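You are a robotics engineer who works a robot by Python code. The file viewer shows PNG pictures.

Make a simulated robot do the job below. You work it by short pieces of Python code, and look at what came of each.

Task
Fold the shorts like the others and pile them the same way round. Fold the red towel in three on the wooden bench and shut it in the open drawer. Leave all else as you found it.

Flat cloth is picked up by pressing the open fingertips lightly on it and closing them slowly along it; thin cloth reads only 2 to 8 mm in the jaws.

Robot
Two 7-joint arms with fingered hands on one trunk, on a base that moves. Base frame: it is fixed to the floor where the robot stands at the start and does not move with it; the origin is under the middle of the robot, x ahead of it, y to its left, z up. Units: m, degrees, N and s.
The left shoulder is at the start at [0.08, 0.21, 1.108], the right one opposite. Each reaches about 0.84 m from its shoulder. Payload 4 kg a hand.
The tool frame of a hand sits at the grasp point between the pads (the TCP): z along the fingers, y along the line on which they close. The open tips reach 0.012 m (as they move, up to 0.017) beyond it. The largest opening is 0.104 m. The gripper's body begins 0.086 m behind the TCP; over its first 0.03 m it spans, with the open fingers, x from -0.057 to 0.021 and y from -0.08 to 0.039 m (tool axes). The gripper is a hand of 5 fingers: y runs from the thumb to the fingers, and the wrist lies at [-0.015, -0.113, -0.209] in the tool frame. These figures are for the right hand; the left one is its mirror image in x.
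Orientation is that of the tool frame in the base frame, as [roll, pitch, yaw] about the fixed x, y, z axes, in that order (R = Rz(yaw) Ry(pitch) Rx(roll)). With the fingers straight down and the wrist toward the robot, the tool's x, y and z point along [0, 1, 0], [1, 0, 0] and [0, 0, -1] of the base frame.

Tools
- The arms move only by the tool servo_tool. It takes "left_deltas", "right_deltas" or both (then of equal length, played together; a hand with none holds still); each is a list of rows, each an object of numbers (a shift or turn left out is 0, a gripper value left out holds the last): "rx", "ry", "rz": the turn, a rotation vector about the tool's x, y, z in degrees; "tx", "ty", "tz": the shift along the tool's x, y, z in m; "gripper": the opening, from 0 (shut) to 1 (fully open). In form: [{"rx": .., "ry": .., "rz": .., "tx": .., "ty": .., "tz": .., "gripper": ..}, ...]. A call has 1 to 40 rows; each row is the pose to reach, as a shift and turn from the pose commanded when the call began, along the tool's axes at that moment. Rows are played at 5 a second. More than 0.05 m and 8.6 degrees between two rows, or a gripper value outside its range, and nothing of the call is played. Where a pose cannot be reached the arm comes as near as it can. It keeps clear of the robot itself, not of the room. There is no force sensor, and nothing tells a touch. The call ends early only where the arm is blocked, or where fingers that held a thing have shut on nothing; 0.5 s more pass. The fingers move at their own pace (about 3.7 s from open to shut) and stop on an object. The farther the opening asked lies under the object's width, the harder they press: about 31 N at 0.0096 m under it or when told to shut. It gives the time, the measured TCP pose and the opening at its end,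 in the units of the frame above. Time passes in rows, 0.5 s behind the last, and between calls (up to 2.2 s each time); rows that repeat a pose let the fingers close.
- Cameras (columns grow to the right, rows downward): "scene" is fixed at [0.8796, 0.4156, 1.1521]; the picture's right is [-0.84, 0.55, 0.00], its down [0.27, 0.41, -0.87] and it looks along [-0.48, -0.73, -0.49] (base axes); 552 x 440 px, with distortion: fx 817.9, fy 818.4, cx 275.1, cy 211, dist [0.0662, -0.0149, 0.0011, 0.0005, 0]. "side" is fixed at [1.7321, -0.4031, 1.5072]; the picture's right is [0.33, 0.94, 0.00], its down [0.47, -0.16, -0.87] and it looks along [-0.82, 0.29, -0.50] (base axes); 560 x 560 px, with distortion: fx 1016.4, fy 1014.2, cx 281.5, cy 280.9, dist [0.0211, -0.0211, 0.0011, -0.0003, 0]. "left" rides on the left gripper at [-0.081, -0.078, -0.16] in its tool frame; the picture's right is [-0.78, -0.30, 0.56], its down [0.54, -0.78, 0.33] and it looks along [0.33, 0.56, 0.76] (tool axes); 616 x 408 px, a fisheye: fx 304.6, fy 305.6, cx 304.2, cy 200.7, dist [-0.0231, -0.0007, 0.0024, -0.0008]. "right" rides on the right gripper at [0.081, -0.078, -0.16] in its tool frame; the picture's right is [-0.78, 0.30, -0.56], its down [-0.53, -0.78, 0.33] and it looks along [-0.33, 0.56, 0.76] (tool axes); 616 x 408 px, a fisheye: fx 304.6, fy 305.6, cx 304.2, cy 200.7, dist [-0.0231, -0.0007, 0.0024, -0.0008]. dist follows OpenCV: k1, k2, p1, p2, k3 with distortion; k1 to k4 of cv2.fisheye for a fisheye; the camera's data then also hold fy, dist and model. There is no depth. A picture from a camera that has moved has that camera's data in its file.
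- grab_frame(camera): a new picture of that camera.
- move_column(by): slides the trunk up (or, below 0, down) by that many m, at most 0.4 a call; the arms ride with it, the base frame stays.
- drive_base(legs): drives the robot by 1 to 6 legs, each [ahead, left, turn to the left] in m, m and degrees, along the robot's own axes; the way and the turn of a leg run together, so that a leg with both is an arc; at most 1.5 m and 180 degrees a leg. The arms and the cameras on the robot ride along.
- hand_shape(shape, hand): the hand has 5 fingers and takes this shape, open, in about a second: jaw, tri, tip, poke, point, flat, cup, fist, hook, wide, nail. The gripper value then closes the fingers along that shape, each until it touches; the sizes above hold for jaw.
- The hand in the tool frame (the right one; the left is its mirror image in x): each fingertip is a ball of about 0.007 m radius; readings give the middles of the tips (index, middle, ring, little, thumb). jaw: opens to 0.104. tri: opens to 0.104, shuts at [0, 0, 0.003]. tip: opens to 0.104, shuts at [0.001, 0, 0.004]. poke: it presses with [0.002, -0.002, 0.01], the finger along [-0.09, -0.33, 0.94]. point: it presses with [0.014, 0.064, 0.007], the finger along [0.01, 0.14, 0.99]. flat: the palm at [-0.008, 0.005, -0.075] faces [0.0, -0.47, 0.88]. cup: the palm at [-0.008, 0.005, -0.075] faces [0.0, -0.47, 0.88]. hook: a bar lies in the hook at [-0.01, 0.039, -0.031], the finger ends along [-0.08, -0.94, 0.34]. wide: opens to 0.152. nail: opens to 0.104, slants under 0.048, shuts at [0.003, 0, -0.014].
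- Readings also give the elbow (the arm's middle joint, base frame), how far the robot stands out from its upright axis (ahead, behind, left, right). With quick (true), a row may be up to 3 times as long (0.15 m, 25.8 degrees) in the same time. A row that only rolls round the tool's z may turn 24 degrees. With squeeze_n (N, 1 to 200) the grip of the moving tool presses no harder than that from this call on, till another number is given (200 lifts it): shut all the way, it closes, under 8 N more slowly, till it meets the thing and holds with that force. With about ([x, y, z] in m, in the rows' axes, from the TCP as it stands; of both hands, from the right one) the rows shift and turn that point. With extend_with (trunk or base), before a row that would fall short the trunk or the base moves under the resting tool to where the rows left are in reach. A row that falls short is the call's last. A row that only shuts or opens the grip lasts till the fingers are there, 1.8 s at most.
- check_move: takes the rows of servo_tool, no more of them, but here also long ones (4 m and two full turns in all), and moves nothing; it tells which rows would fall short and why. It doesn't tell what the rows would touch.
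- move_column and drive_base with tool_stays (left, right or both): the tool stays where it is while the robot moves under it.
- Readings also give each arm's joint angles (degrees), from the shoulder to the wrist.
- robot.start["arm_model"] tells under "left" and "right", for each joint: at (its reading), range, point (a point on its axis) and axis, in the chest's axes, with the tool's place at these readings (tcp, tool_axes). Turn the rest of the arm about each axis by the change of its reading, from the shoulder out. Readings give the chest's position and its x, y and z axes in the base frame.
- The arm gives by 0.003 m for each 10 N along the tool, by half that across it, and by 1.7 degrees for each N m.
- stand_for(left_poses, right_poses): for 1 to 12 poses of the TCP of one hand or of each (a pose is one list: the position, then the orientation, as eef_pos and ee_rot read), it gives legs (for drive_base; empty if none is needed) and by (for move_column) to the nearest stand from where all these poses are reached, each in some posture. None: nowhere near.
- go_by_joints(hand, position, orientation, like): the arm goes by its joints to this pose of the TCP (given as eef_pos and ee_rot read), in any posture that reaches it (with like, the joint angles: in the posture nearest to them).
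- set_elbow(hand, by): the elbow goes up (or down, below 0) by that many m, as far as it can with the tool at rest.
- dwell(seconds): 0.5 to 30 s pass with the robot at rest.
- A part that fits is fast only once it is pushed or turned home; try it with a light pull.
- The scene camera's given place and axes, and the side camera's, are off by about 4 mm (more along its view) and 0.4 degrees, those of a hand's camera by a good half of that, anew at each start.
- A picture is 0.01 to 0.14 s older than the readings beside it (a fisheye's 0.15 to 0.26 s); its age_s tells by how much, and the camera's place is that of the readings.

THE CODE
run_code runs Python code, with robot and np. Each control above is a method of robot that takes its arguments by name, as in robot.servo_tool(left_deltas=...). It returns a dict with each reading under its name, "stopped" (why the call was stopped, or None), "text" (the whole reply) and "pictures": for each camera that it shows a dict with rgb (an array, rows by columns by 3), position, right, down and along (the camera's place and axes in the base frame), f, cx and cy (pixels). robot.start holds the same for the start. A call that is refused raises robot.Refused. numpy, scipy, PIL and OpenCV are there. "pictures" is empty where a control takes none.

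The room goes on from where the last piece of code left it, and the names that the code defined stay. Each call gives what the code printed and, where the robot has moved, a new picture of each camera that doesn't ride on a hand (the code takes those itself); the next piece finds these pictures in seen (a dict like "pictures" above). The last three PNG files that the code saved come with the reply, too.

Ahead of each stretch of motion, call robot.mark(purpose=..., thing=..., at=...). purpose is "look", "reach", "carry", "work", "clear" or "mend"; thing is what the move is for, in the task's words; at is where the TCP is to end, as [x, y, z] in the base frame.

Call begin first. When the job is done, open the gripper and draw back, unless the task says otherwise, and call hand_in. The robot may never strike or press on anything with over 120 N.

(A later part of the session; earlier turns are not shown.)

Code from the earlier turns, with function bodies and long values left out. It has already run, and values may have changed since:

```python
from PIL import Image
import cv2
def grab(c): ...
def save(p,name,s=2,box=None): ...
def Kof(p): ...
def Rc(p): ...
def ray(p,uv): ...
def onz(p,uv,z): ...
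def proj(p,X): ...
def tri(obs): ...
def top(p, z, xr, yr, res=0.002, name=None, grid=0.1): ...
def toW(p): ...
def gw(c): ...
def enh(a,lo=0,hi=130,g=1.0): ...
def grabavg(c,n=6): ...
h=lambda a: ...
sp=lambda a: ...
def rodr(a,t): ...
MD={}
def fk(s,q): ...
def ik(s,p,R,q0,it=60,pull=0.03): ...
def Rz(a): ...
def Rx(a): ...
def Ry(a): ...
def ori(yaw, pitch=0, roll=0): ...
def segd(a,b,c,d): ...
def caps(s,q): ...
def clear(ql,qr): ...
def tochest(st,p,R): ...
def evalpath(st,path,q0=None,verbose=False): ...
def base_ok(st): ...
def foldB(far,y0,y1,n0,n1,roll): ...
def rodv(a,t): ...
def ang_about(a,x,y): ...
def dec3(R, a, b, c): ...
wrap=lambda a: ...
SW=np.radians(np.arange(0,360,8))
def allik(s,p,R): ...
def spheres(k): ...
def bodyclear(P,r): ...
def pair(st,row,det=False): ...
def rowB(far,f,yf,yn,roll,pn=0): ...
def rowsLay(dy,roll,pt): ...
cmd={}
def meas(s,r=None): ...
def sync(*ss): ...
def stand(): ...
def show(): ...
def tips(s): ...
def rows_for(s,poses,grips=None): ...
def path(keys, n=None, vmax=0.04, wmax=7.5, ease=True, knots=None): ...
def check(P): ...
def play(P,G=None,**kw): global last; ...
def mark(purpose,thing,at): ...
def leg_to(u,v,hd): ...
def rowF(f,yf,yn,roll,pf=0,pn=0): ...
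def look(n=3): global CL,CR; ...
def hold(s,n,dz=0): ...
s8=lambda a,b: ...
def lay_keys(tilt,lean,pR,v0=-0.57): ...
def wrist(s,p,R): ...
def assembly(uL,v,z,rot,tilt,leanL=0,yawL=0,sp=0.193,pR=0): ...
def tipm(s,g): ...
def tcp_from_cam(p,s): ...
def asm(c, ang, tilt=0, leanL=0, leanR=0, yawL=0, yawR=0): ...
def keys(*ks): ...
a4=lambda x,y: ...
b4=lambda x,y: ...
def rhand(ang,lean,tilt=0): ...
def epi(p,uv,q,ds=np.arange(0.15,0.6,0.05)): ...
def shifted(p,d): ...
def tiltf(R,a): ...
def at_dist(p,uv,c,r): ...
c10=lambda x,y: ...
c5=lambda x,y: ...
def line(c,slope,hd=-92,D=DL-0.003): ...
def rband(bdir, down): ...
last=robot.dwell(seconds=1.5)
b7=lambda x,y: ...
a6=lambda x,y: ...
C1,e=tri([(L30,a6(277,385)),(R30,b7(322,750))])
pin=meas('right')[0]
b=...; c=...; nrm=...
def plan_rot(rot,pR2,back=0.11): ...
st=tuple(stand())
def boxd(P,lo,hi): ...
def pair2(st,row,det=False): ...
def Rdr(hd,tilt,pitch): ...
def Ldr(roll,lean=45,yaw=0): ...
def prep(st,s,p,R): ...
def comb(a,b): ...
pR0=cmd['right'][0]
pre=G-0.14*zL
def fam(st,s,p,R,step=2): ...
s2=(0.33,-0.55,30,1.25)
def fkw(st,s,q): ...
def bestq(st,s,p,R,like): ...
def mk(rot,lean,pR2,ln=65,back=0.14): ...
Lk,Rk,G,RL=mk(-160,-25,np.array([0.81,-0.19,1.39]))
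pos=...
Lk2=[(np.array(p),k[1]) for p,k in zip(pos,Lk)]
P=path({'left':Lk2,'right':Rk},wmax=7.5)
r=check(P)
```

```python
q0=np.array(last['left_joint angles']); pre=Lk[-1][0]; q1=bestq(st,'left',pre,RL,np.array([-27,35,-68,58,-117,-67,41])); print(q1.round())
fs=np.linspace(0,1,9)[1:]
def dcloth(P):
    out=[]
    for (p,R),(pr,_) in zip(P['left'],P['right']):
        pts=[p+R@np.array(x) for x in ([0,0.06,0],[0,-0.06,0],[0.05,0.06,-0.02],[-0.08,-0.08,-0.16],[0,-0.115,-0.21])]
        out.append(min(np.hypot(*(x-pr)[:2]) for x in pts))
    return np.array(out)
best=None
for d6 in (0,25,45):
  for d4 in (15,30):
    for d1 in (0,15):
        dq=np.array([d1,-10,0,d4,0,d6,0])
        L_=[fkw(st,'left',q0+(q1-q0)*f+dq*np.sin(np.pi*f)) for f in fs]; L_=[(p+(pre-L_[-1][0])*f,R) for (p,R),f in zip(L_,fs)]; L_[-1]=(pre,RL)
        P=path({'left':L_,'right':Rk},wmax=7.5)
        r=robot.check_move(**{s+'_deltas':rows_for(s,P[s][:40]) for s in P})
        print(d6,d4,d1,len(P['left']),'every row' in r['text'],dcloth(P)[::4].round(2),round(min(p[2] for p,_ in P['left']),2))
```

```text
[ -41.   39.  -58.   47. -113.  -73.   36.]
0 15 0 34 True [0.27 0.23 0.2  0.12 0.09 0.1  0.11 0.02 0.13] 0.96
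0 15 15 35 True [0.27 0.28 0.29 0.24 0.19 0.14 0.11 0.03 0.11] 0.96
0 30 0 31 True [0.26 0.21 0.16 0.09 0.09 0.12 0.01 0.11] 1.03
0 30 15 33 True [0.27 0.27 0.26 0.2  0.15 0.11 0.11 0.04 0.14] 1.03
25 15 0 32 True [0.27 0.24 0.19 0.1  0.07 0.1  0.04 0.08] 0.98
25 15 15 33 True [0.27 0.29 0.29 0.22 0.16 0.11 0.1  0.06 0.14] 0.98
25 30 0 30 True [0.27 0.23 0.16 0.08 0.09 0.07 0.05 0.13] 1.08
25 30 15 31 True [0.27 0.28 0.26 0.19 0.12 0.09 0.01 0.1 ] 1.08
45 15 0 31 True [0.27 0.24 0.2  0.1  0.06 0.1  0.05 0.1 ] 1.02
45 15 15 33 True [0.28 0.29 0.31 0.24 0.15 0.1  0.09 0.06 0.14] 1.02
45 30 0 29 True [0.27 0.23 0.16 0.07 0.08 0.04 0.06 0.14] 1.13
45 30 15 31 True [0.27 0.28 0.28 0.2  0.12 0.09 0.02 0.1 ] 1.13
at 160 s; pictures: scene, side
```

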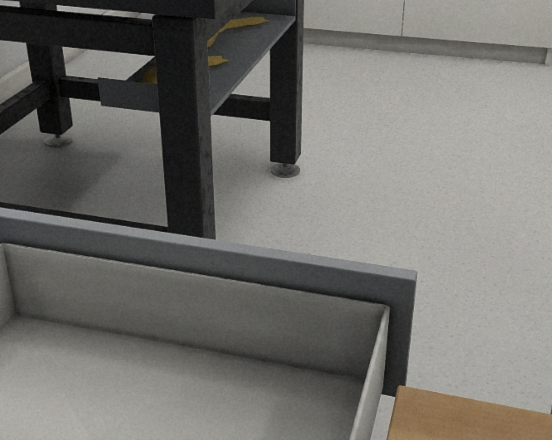

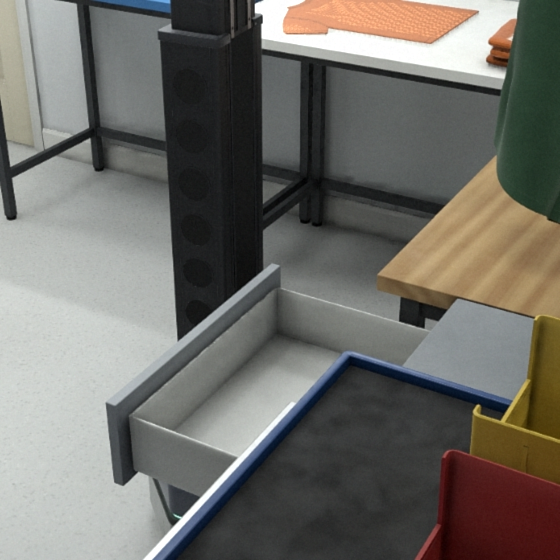

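```python
cands=[]
for pm,yw in [((0.68,0.05,1.15),0),((0.70,0.10,1.15),15),((0.66,0.02,1.12),10),((0.72,0.08,1.2),0)]:
  Rm=Rz(yw)@RL; pm=np.array(pm)
  k=allik('left',*tochest(st,pm,Rm))
  if k is None: print('none'); continue
  qm=bestq(st,'left',pm,Rm,np.array([-10,30,-68,80,-100,-67,41])); print(qm.round())
  for d6 in (0,30):
    fs6=np.linspace(0,1,7)[1:]; dq=np.array([0,0,0,10,0,d6,0])
    L_=[fkw(st,'left',q0+(qm-q0)*f+dq*np.sin(np.pi*f)) for f in fs6]; L_=[(p+(pm-L_[-1][0])*f,R) for (p,R),f in zip(L_,fs6)]; L_[-1]=(pm,Rm)
    L_+=[(np.array([0.64,-0.13,1.16]),Rz(yw/2)@RL),(pre,RL)]
    P=path({'left':L_,'right':Rk},wmax=7.5)
    r=robot.check_move(**{s+'_deltas':rows_for(s,P[s][:40]) for s in P})
    print(pm,yw,d6,len(P['left']),'every row' in r['text'],dcloth(P)[::3].round(2),round(min(p[2] for p,_ in P['left']),2), np.array([p for p,_ in L_]).round(2).tolist()); cands.append(P)
```

```text
[  36.   53. -138.   85. -102.  -93.   48.]
[0.68 0.05 1.15] 0 0 44 True [0.27 0.28 0.31 0.29 0.28 0.27 0.28 0.26 0.28 0.28 0.25 0.2  0.16 0.16 0.14] 1.05 [[0.75, 0.21, 1.12], [0.75, 0.29, 1.05], [0.77, 0.34, 1.07], [0.8, 0.31, 1.13], [0.78, 0.19, 1.17], [0.68, 0.05, 1.15], [0.64, -0.13, 1.16], [0.68, -0.26, 1.19]]
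[0.68 0.05 1.15] 0 30 41 True [0.27 0.3  0.31 0.29 0.26 0.25 0.24 0.24 0.25 0.22 0.19 0.16 0.16 0.14] 1.07 [[0.81, 0.21, 1.13], [0.85, 0.26, 1.07], [0.87, 0.28, 1.08], [0.86, 0.23, 1.11], [0.81, 0.15, 1.14], [0.68, 0.05, 1.15], [0.64, -0.13, 1.16], [0.68, -0.26, 1.19]]
[  45.   46. -131.   84. -105.  -89.   42.]
[0.7  0.1  1.15] 15 0 44 False [0.27 0.29 0.32 0.31 0.31 0.31 0.31 0.3  0.31 0.31 0.28 0.21 0.15 0.15 0.14] 1.04 [[0.75, 0.23, 1.11], [0.74, 0.32, 1.04], [0.75, 0.38, 1.05], [0.78, 0.36, 1.11], [0.78, 0.26, 1.15], [0.7, 0.1, 1.15], [0.64, -0.13, 1.16], [0.68, -0.26, 1.19]]
[0.7  0.1  1.15] 15 30 41 False [0.28 0.31 0.32 0.32 0.3  0.29 0.28 0.29 0.3  0.26 0.21 0.15 0.15 0.14] 1.06 [[0.82, 0.22, 1.12], [0.85, 0.29, 1.06], [0.86, 0.32, 1.06], [0.85, 0.29, 1.09], [0.81, 0.21, 1.13], [0.7, 0.1, 1.15], [0.64, -0.13, 1.16], [0.68, -0.26, 1.19]]
[  39.   34. -128.   78. -114.  -87.   39.]
[0.66 0.02 1.12] 10 0 43 False [0.27 0.29 0.31 0.31 0.29 0.29 0.29 0.27 0.28 0.28 0.24 0.18 0.15 0.16 0.14] 1.0 [[0.75, 0.22, 1.09], [0.73, 0.3, 1.0], [0.74, 0.36, 1.01], [0.77, 0.32, 1.06], [0.76, 0.19, 1.11], [0.66, 0.02, 1.12], [0.64, -0.13, 1.16], [0.68, -0.26, 1.19]]
[0.66 0.02 1.12] 10 30 40 False [0.28 0.31 0.32 0.31 0.28 0.27 0.26 0.26 0.26 0.21 0.17 0.15 0.16 0.14] 1.02 [[0.81, 0.22, 1.1], [0.84, 0.28, 1.02], [0.85, 0.3, 1.02], [0.84, 0.25, 1.04], [0.79, 0.15, 1.08], [0.66, 0.02, 1.12], [0.64, -0.13, 1.16], [0.68, -0.26, 1.19]]
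[  49.   53. -126.   90. -111.  -75.   56.]
[0.72 0.08 1.2 ] 0 0 44 True [0.27 0.3  0.33 0.33 0.32 0.32 0.33 0.32 0.32 0.31 0.28 0.19 0.15 0.16 0.14] 1.07 [[0.77, 0.24, 1.13], [0.78, 0.33, 1.07], [0.8, 0.39, 1.11], [0.82, 0.36, 1.18], [0.8, 0.24, 1.22], [0.72, 0.08, 1.2], [0.64, -0.13, 1.16], [0.68, -0.26, 1.19]]
[0.72 0.08 1.2 ] 0 30 41 True [0.28 0.32 0.33 0.33 0.31 0.3  0.29 0.29 0.29 0.26 0.19 0.15 0.16 0.14] 1.11 [[0.83, 0.23, 1.14], [0.87, 0.31, 1.11], [0.89, 0.32, 1.13], [0.88, 0.28, 1.17], [0.83, 0.19, 1.2], [0.72, 0.08, 1.2], [0.64, -0.13, 1.16], [0.68, -0.26, 1.19]]
at 160 s; pictures: scene, side
```

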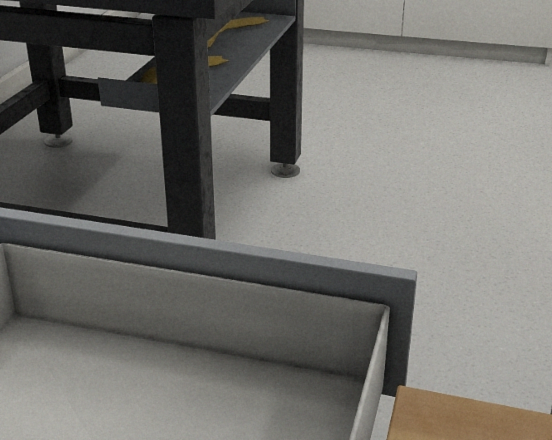

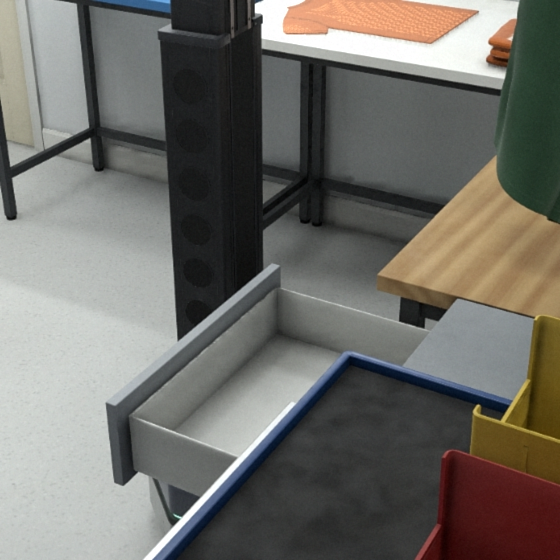

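```python
P={s:cands[1][s][1:] for s in cands[1]}
print(len(P['left']),[round(float(pair2(st,{s:P[s][i] for s in P})),3) for i in range(0,len(P['left']),3)])
r=check(P)
if 'every row' in r['text']:
    mark('reach','shorts (outer waist corners)',G)
    play(P,{'left':0.85}); last=robot.dwell(seconds=1.5); show(); look(3)
```

```text
40 [0.072, 0.088, 0.095, 0.105, 0.105, 0.105, 0.101, 0.098, 0.089, 0.073, 0.074, 0.075, 0.087, 0.089]
every row is in reach
left fingertips at the last pose, as now bent (base frame): [[0.726, 0.211, 1.206], [0.715, 0.206, 1.218], [0.704, 0.2, 1.228], [0.684, 0.188, 1.227], [0.651, 0.284, 1.174]]
right fingertips at the last pose, as now bent (base frame): [[0.751, 0.4, 1.381], [0.747, 0.381, 1.392], [0.754, 0.368, 1.401], [0.76, 0.362, 1.418], [0.737, 0.394, 1.388]]
t 170.5 stopped None stand [ 0.231 -0.041  4.525  1.347]
left [ 0.6776 -0.2648  1.1895] err [ 1.  -0.1 -0.7] rot [0.  0.  0.1] w 0.0878 q [-35.9, 46.4, -80.9, 48.5, -93.1, -81.0, 33.3]
right [ 0.811  -0.1904  1.3895] err [ 1.  -0.4 -0.5] rot [ 0.1 -0.1  0.1] w 0.0013 q [20.9, 110.5, -65.3, 69.7, 53.1, -116.1, 36.5]
at 173 s; pictures: scene, side, left.png, right.png
```

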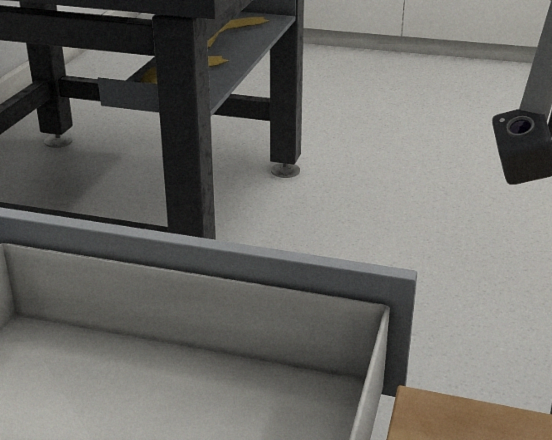

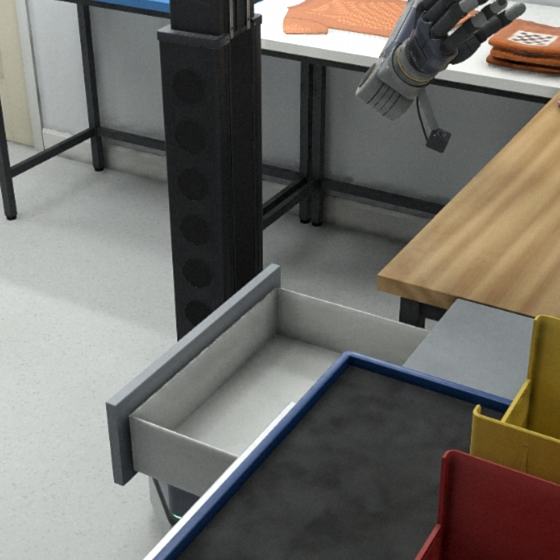

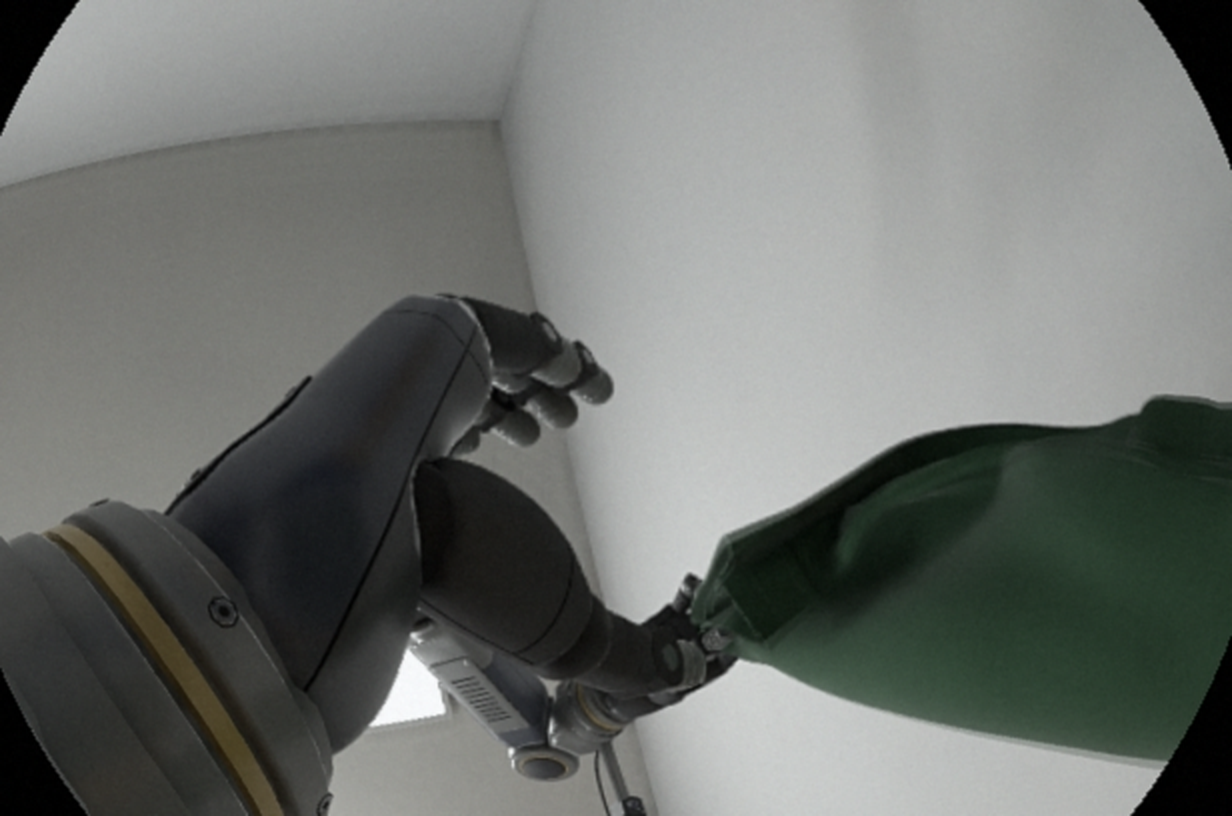

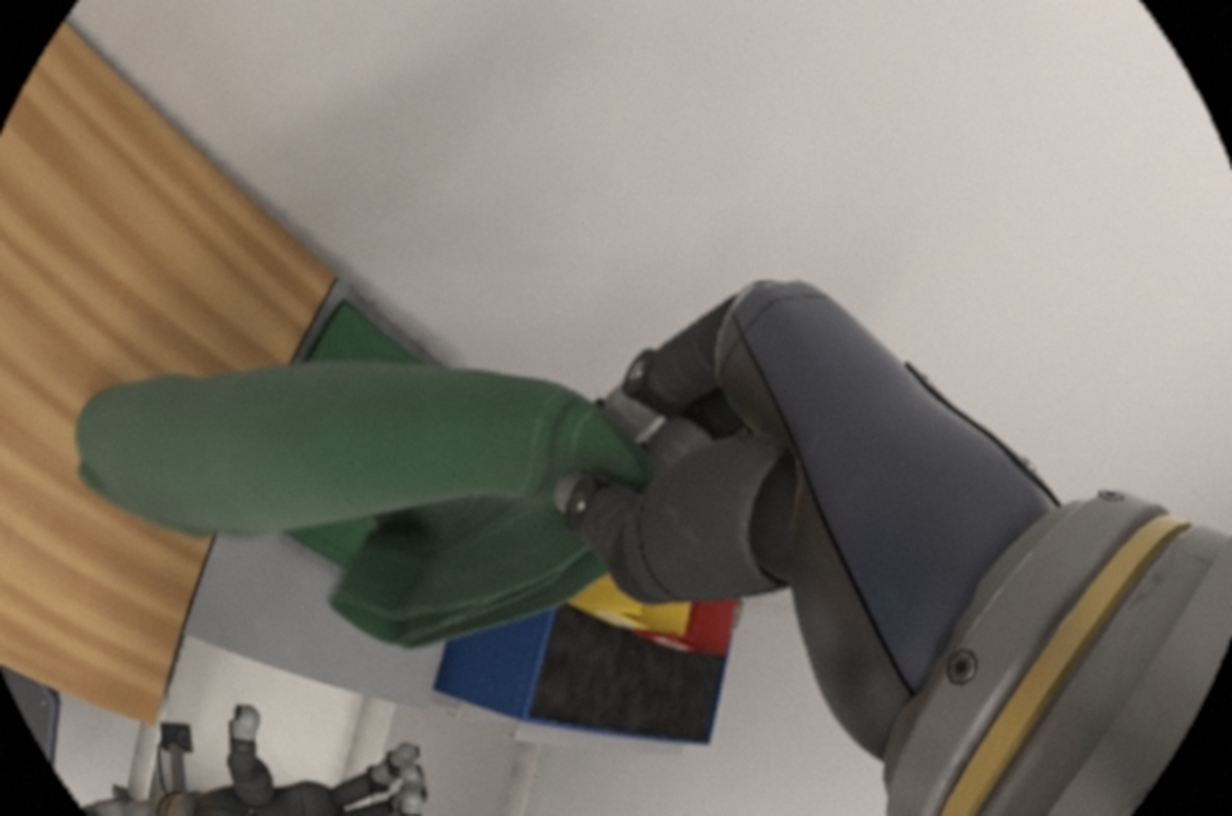

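```python
CL,CR=look(8)
def zoom(p,box,s,name,lo=0,hi=110,g=1.0,marks=None):
    x0,y0,x1,y1=box; a=enh(p['rgb'][y0:y1,x0:x1],lo,hi,g); a=cv2.resize(a,None,fx=s,fy=s,interpolation=cv2.INTER_CUBIC)
    if marks is not None:
        for i,q in enumerate(proj(p,np.array(marks,float))):
            c_=(int((q[0]-x0+0.5)*s),int((q[1]-y0+0.5)*s)); cv2.circle(a,c_,4,(255,0,0),1); cv2.putText(a,str(i),(c_[0]+5,c_[1]),0,0.5,(255,255,0),1)
    Image.fromarray(a).save(name)
    return lambda x,y: ((x+0.5)/s-0.5+x0,(y+0.5)/s-0.5+y0)
zl=zoom(CL,(320,200,520,360),6,'left.png',0,90)
zr=zoom(CR,(150,210,330,340),6,'right.png',0,110)
```

```text
at 176 s; pictures: left.png, right.png
```

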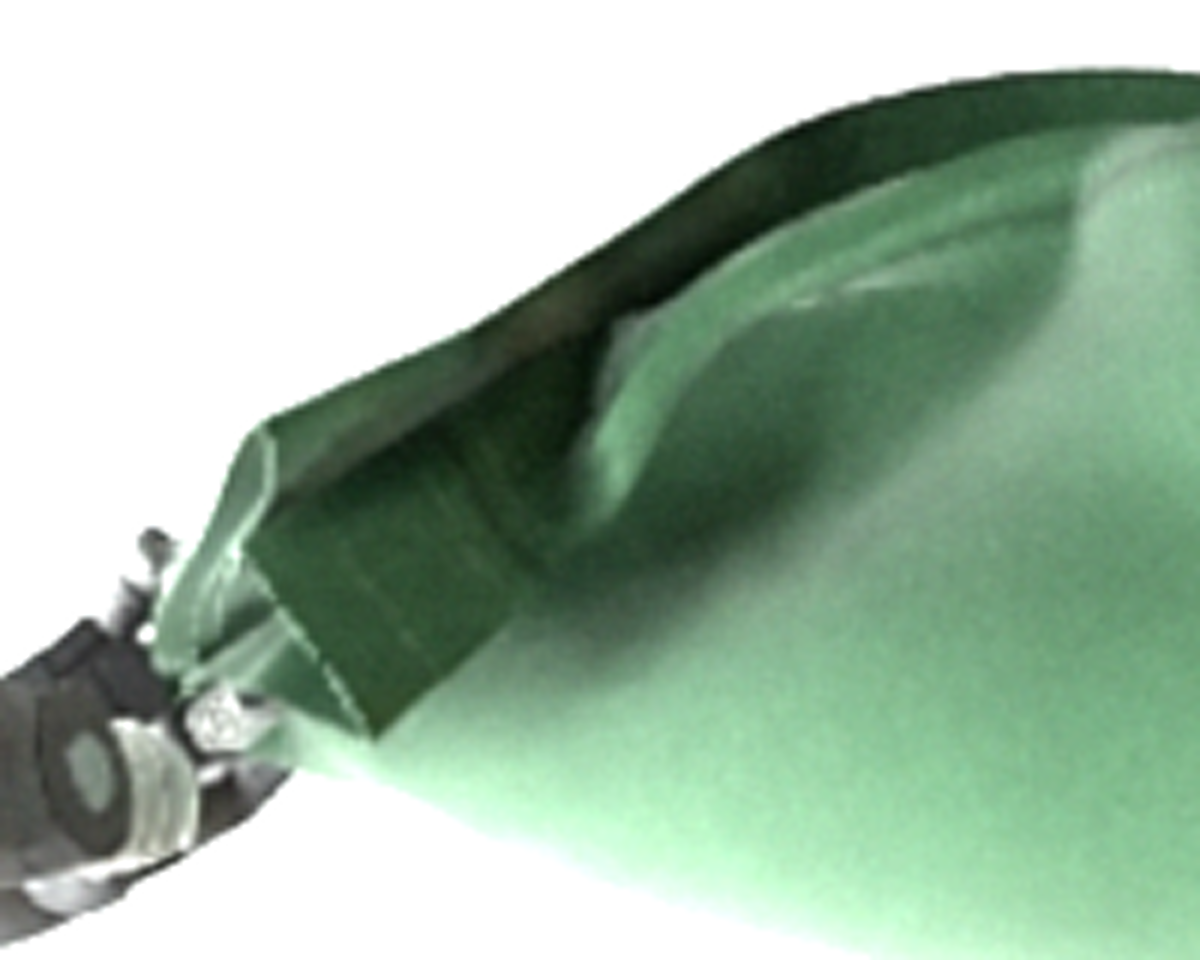

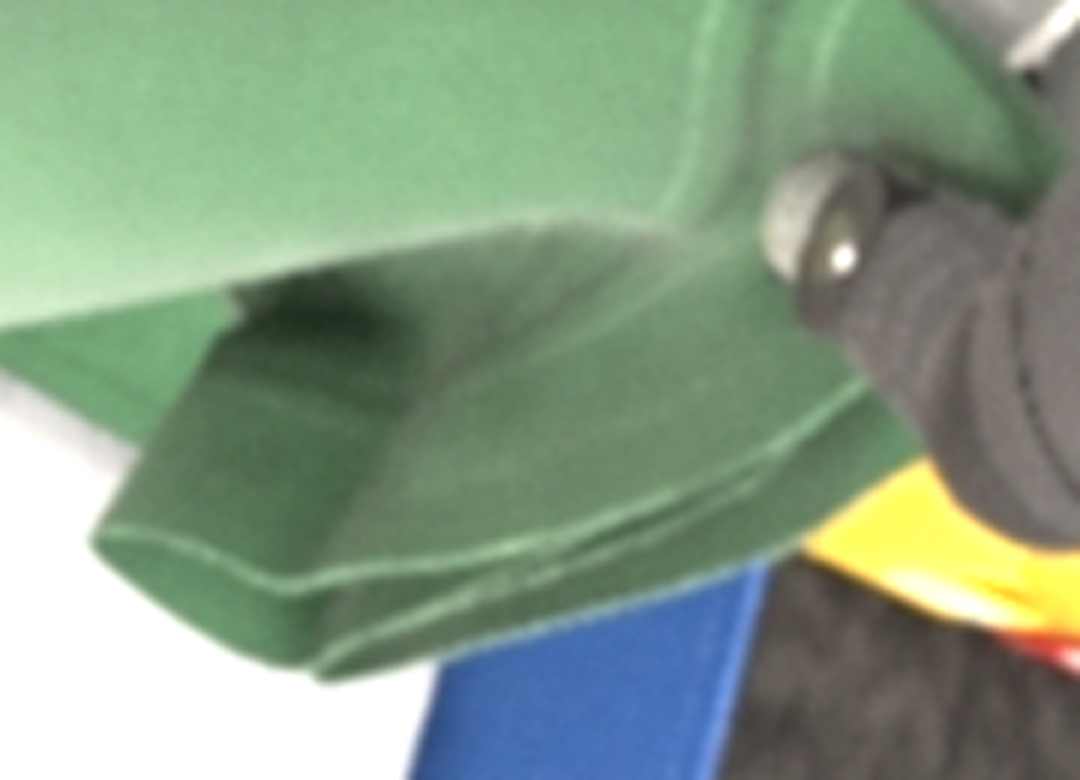

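```python
A_,e1=tri([(CL,zl(265,425)),(CR,zr(325,682))]); B_,e2=tri([(CL,zl(245,548)),(CR,zr(305,660))]); Cc,e3=tri([(CL,zl(375,738)),(CR,zr(92,540))]); Cb,e4=tri([(CL,zl(535,590)),(CR,zr(218,342))])
print(A_,e1,B_,e2,Cc,e3,Cb,e4)
pinR=meas('right')[0]
pL,RLc=meas('left')
for n_,X in (('A',A_),('B',B_),('Cc',Cc),('Cb',Cb),('pin',pinR)): print(n_,(RLc.T@(X-pL)).round(3), round(np.linalg.norm(X-pinR),3))
print(np.linalg.norm(B_-Cc),np.linalg.norm(Cb-Cc), RLc.round(2))
# other edge points
for uv in [(470,325),(620,240),(800,125),(1100,70)]:
    d=ray(CL,zl(*uv))[0]; print(uv,(RLc.T@d).round(3))
```

```text
[ 0.7531 -0.2472  1.2542] [0.0007, 0.0007] [ 0.7549 -0.228   1.2719] [0.0014, 0.0014] [ 0.7612 -0.1926  1.2577] [0.0013, 0.0013] [ 0.7987 -0.2055  1.2556] [0.0024, 0.0024]
A [0.003 0.007 0.101] 0.158
B [ 0.019 -0.005  0.117] 0.136
Cc [ 0.013 -0.043  0.122] 0.141
Cb [-0.016 -0.03   0.146] 0.135
pin [0.077 0.001 0.24 ] 0.0
0.038658634223159 0.039712340651238354 [[-0.64  0.04  0.76]
 [ 0.23 -0.94  0.24]
 [ 0.73  0.33  0.6 ]]
(470, 325) [0.17  0.302 0.938]
(620, 240) [0.078 0.303 0.95 ]
(800, 125) [-0.038  0.304  0.952]
(1100, 70) [-0.194  0.236  0.952]
at 176 s; pictures: none, as the robot has not moved
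```

```python
pts=[pL+RLc@np.array(x) for x in ([0,-0.071,0.15],[0,-0.071,0.12],[0,-0.04,0.15],[0,0,0.15],[-0.006,0.048,0.15],[0.011,0.048,0.15],[0.028,0.048,0.148])]
zl=zoom(CL,(300,170,520,360),5,'left.png',0,110,marks=pts)
zr=zoom(CR,(100,170,330,360),5,'right.png',0,130,marks=pts)
```

```text
at 176 s; pictures: left.png, right.png
```

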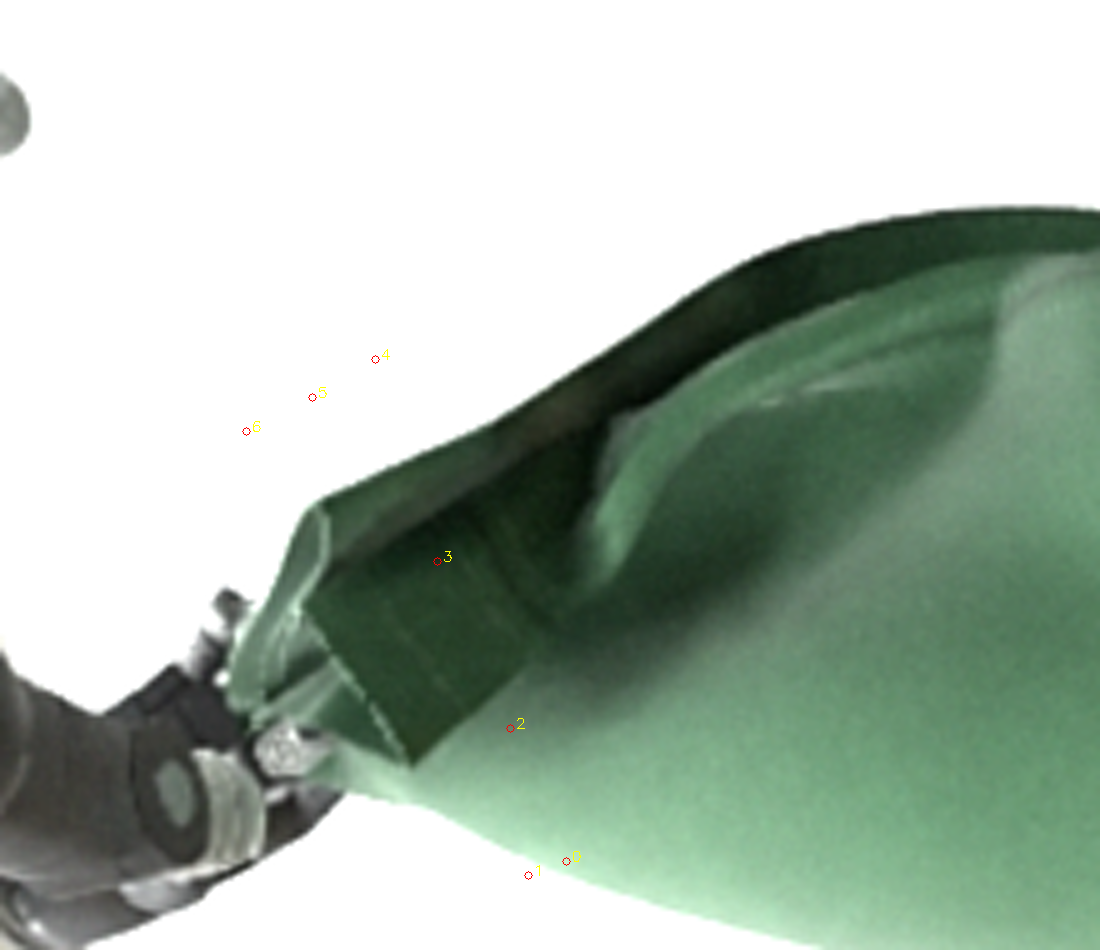

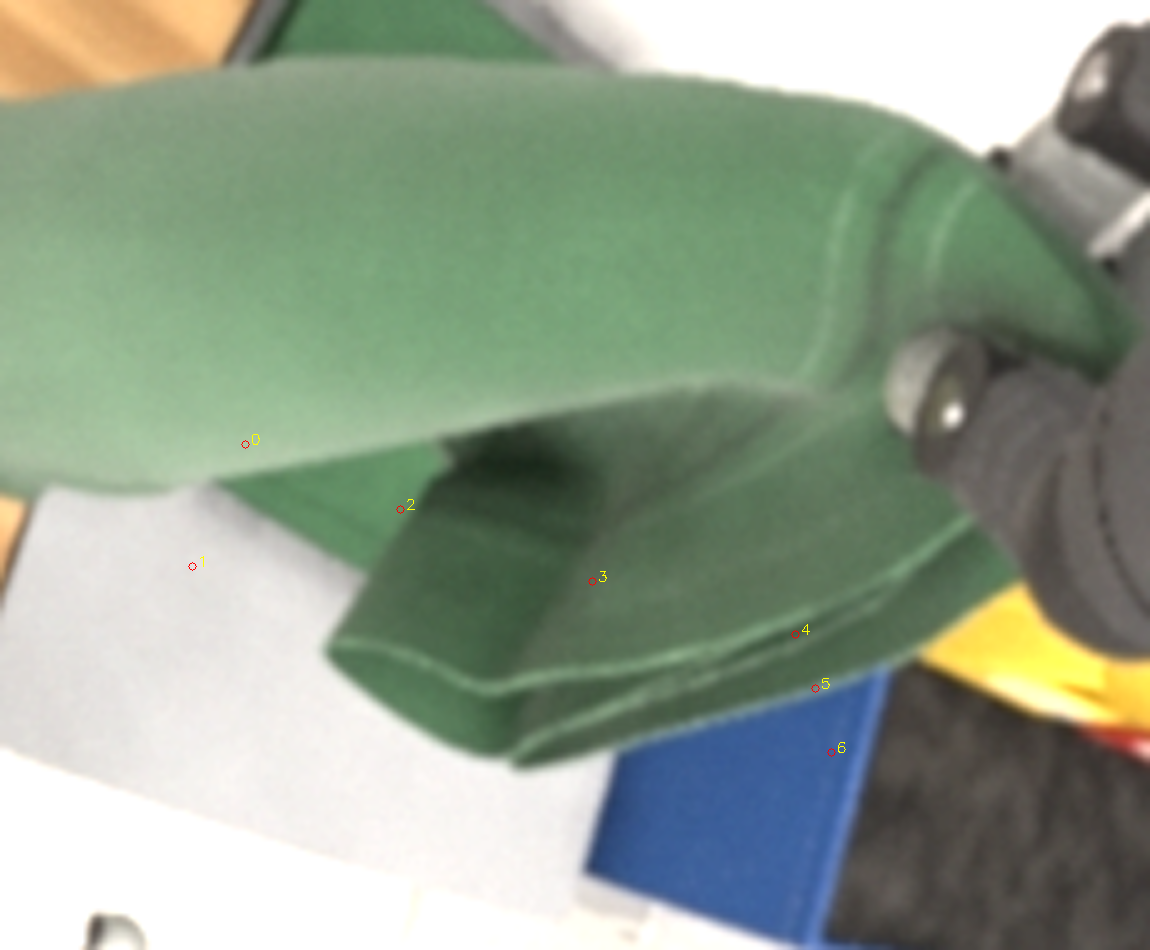

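```python
pg=pL+RLc@np.array([0.002,-0.01,0.149]); RLg=cmd['left'][1]
P=path({'left':[(pL+RLc@np.array([0.002,-0.011,0.07]),RLg),(pg,RLg)]},vmax=0.02)
r=check(P)
mark('reach','shorts (outer waist corners)',pg)
play(P,{'left':1.0}); show(); look(4)
```

```text
every row is in reach
left fingertips at the last pose, as now bent (base frame): [[0.78, 0.321, 1.291], [0.769, 0.317, 1.304], [0.758, 0.31, 1.313], [0.741, 0.295, 1.316], [0.709, 0.39, 1.261]]
t 178.6 stopped None stand [ 0.231 -0.041  4.525  1.347]
left [ 0.7914 -0.2195  1.2767] err [ 1.5 -0.2 -0.2] rot [0.  0.  0.1] w 0.102 q [-20.1, 55.9, -80.2, 55.5, -92.0, -65.9, 37.9]
right [ 0.811  -0.1904  1.3896] err [ 1.  -0.4 -0.4] rot [ 0.1 -0.1  0.1] w 0.0013 q [20.9, 110.5, -65.3, 69.9, 53.1, -116.1, 36.6]
at 180 s; pictures: scene, side, left.png, right.png
```

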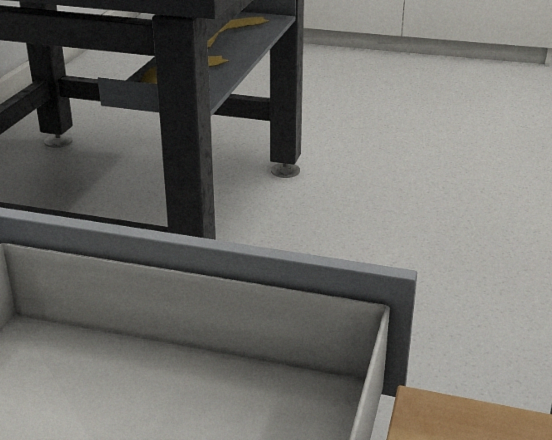

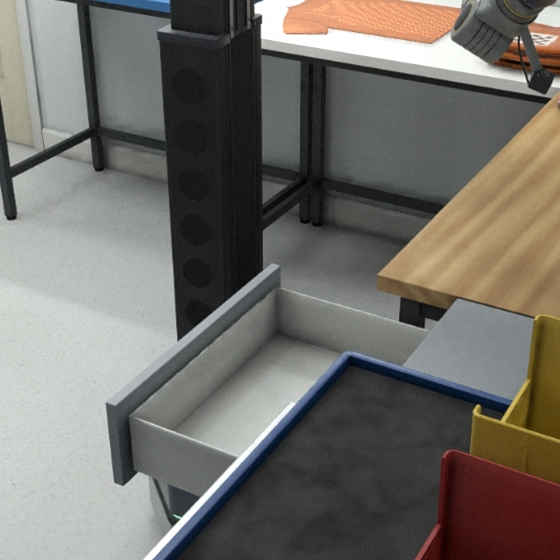

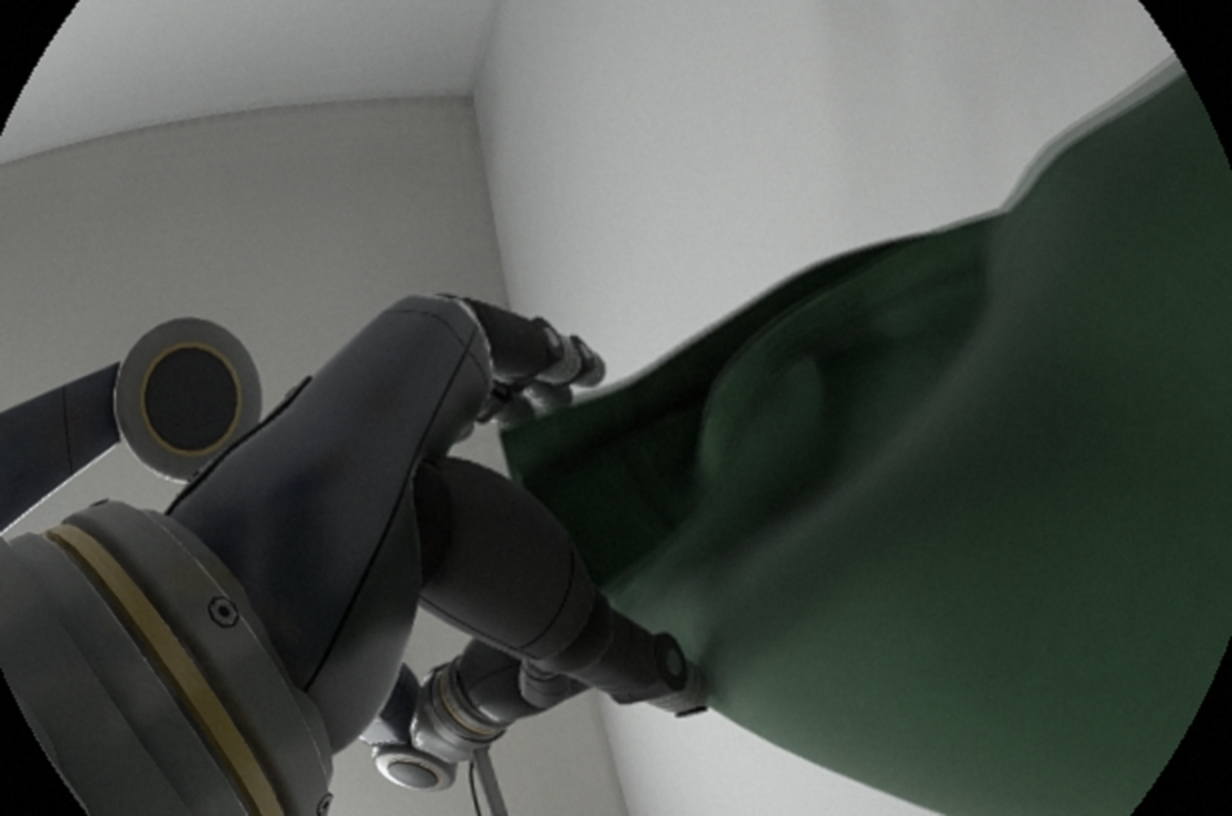

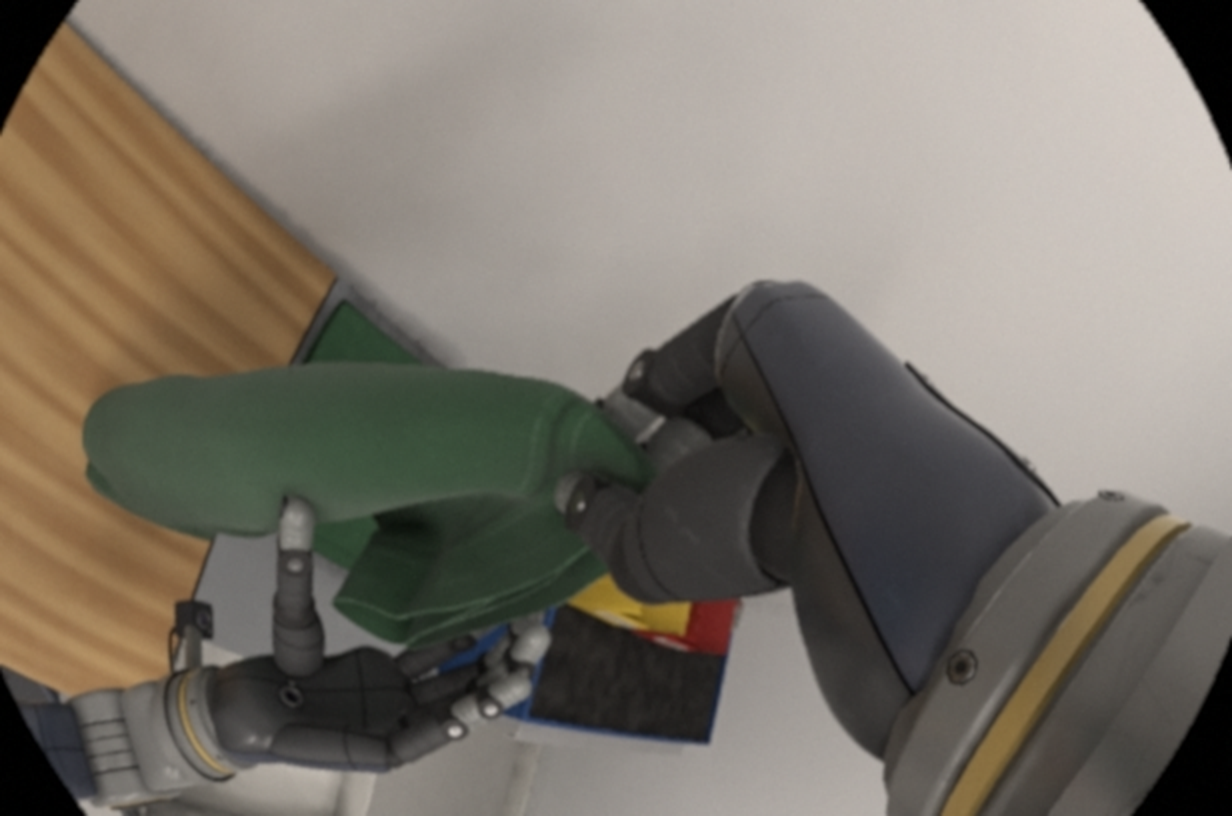

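```python
pg2=pg+RLg@np.array([0.002,0.012,-0.003])
P=path({'left':[(pg2,RLg)]},n=8)
mark('reach','shorts (outer waist corners)',pg2)
play(P,{'left':np.linspace(0.9,0.42,8)}); show(); look(3)
```

```text
t 182.6 stopped None stand [ 0.231 -0.041  4.525  1.347]
left [ 0.7884 -0.2311  1.2798] err [ 1.7 -0.2 -0.7] rot [0.  0.  0.1] w 0.0429 q [-22.5, 56.5, -79.3, 53.9, -91.3, -66.0, 37.4]
right [ 0.8111 -0.1903  1.3895] err [ 1.1 -0.3 -0.5] rot [ 0.1 -0.1  0.1] w 0.0013 q [20.9, 110.5, -65.3, 69.8, 53.1, -116.1, 36.6]
at 183 s; pictures: scene, side, left.png, right.png
```

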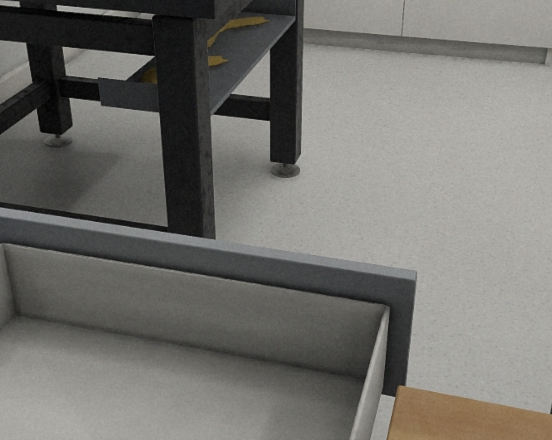

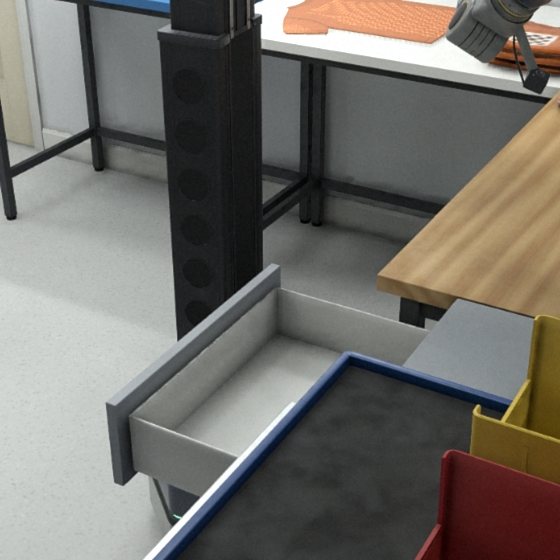

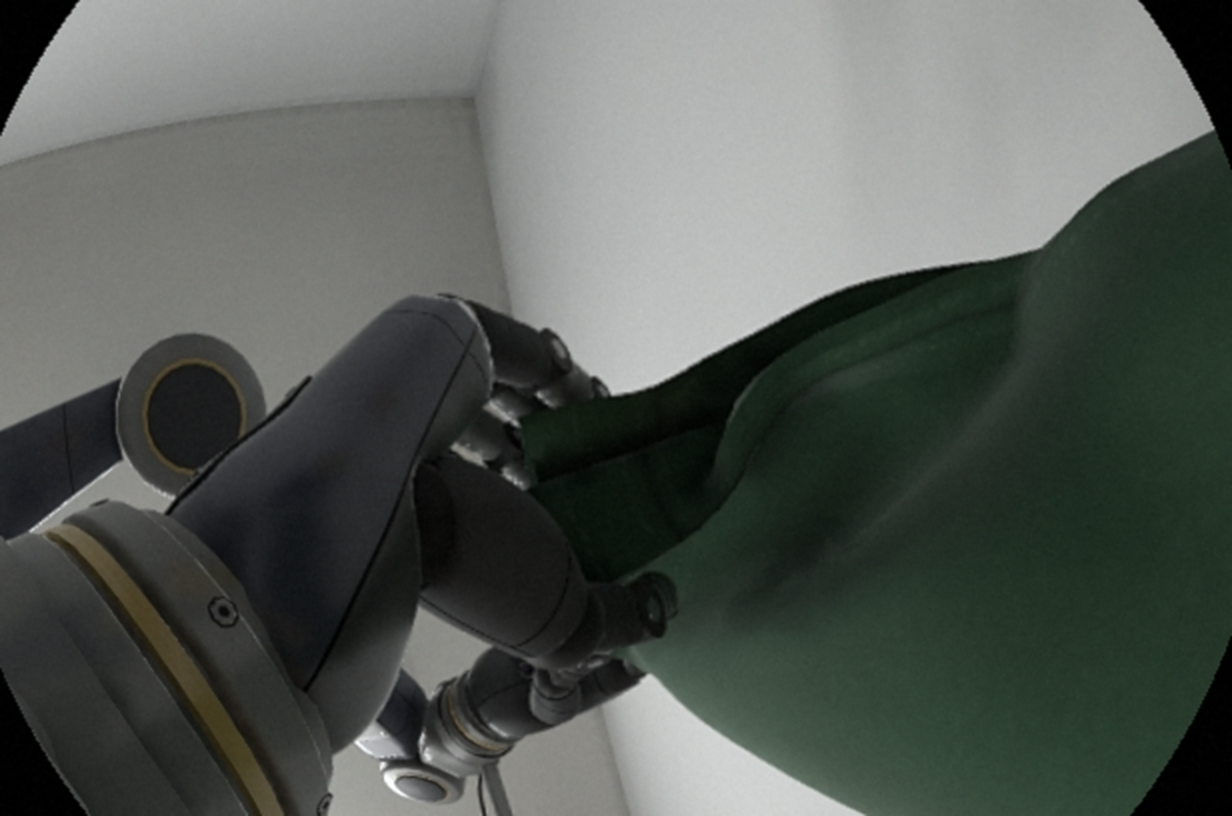

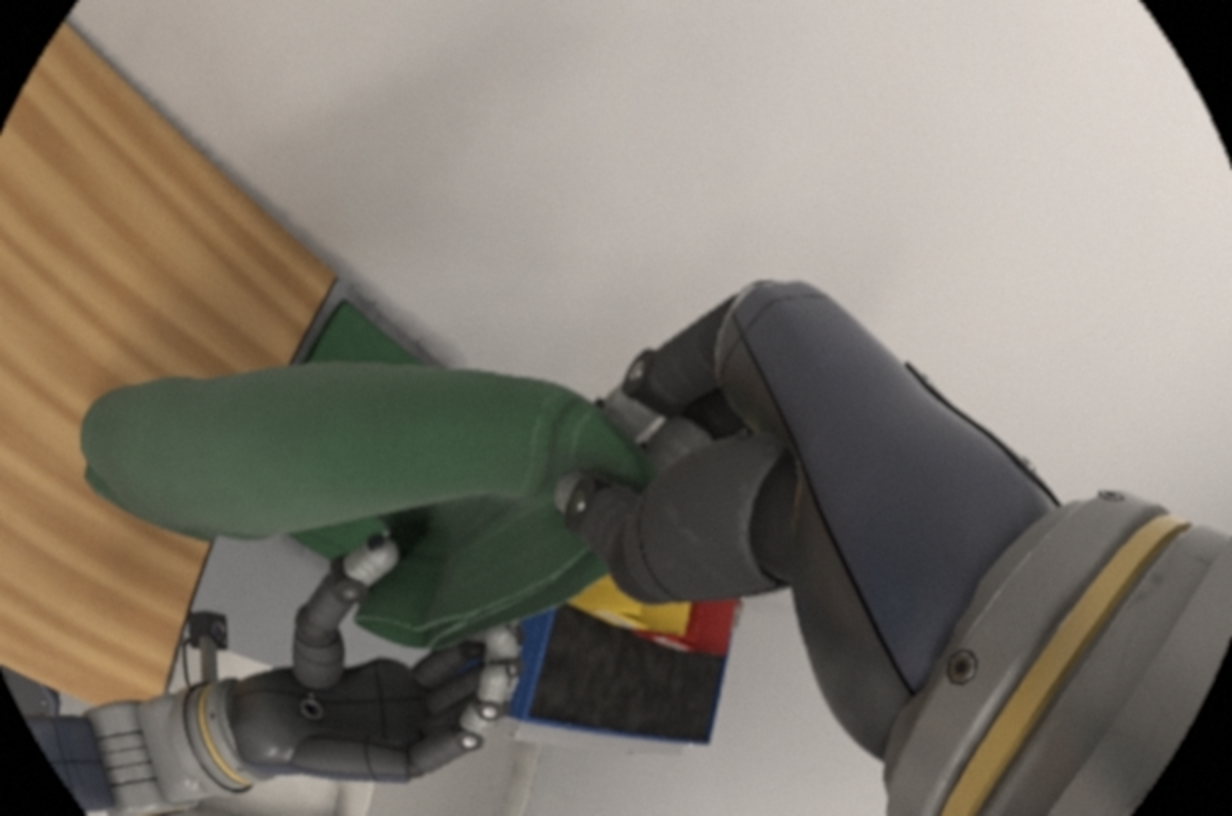

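```python
pg3=pg2+RLg@np.array([0.0,0.001,0.004])
P=path({'left':[(pg3,RLg)]},n=4); P['left']+=[P['left'][-1]]*6
play(P,{'left':[0.36,0.3,0.24,0.18,0.12,0.06,0,0,0,0]}); show(); look(3)
```

```text
t 185.9 stopped None stand [ 0.231 -0.041  4.525  1.347]
left [ 0.7911 -0.2313  1.2825] err [ 1.3 -0.4 -0.7] rot [ 0.1 -0.   0.1] w 0.0059 q [-22.5, 56.9, -79.1, 53.6, -91.2, -65.7, 37.6]
right [ 0.8112 -0.1904  1.3894] err [ 1.2 -0.4 -0.6] rot [ 0.1 -0.1  0.1] w 0.001 q [20.9, 110.5, -65.3, 69.9, 53.1, -116.1, 36.6]
at 187 s; pictures: scene, side, left.png, right.png
```

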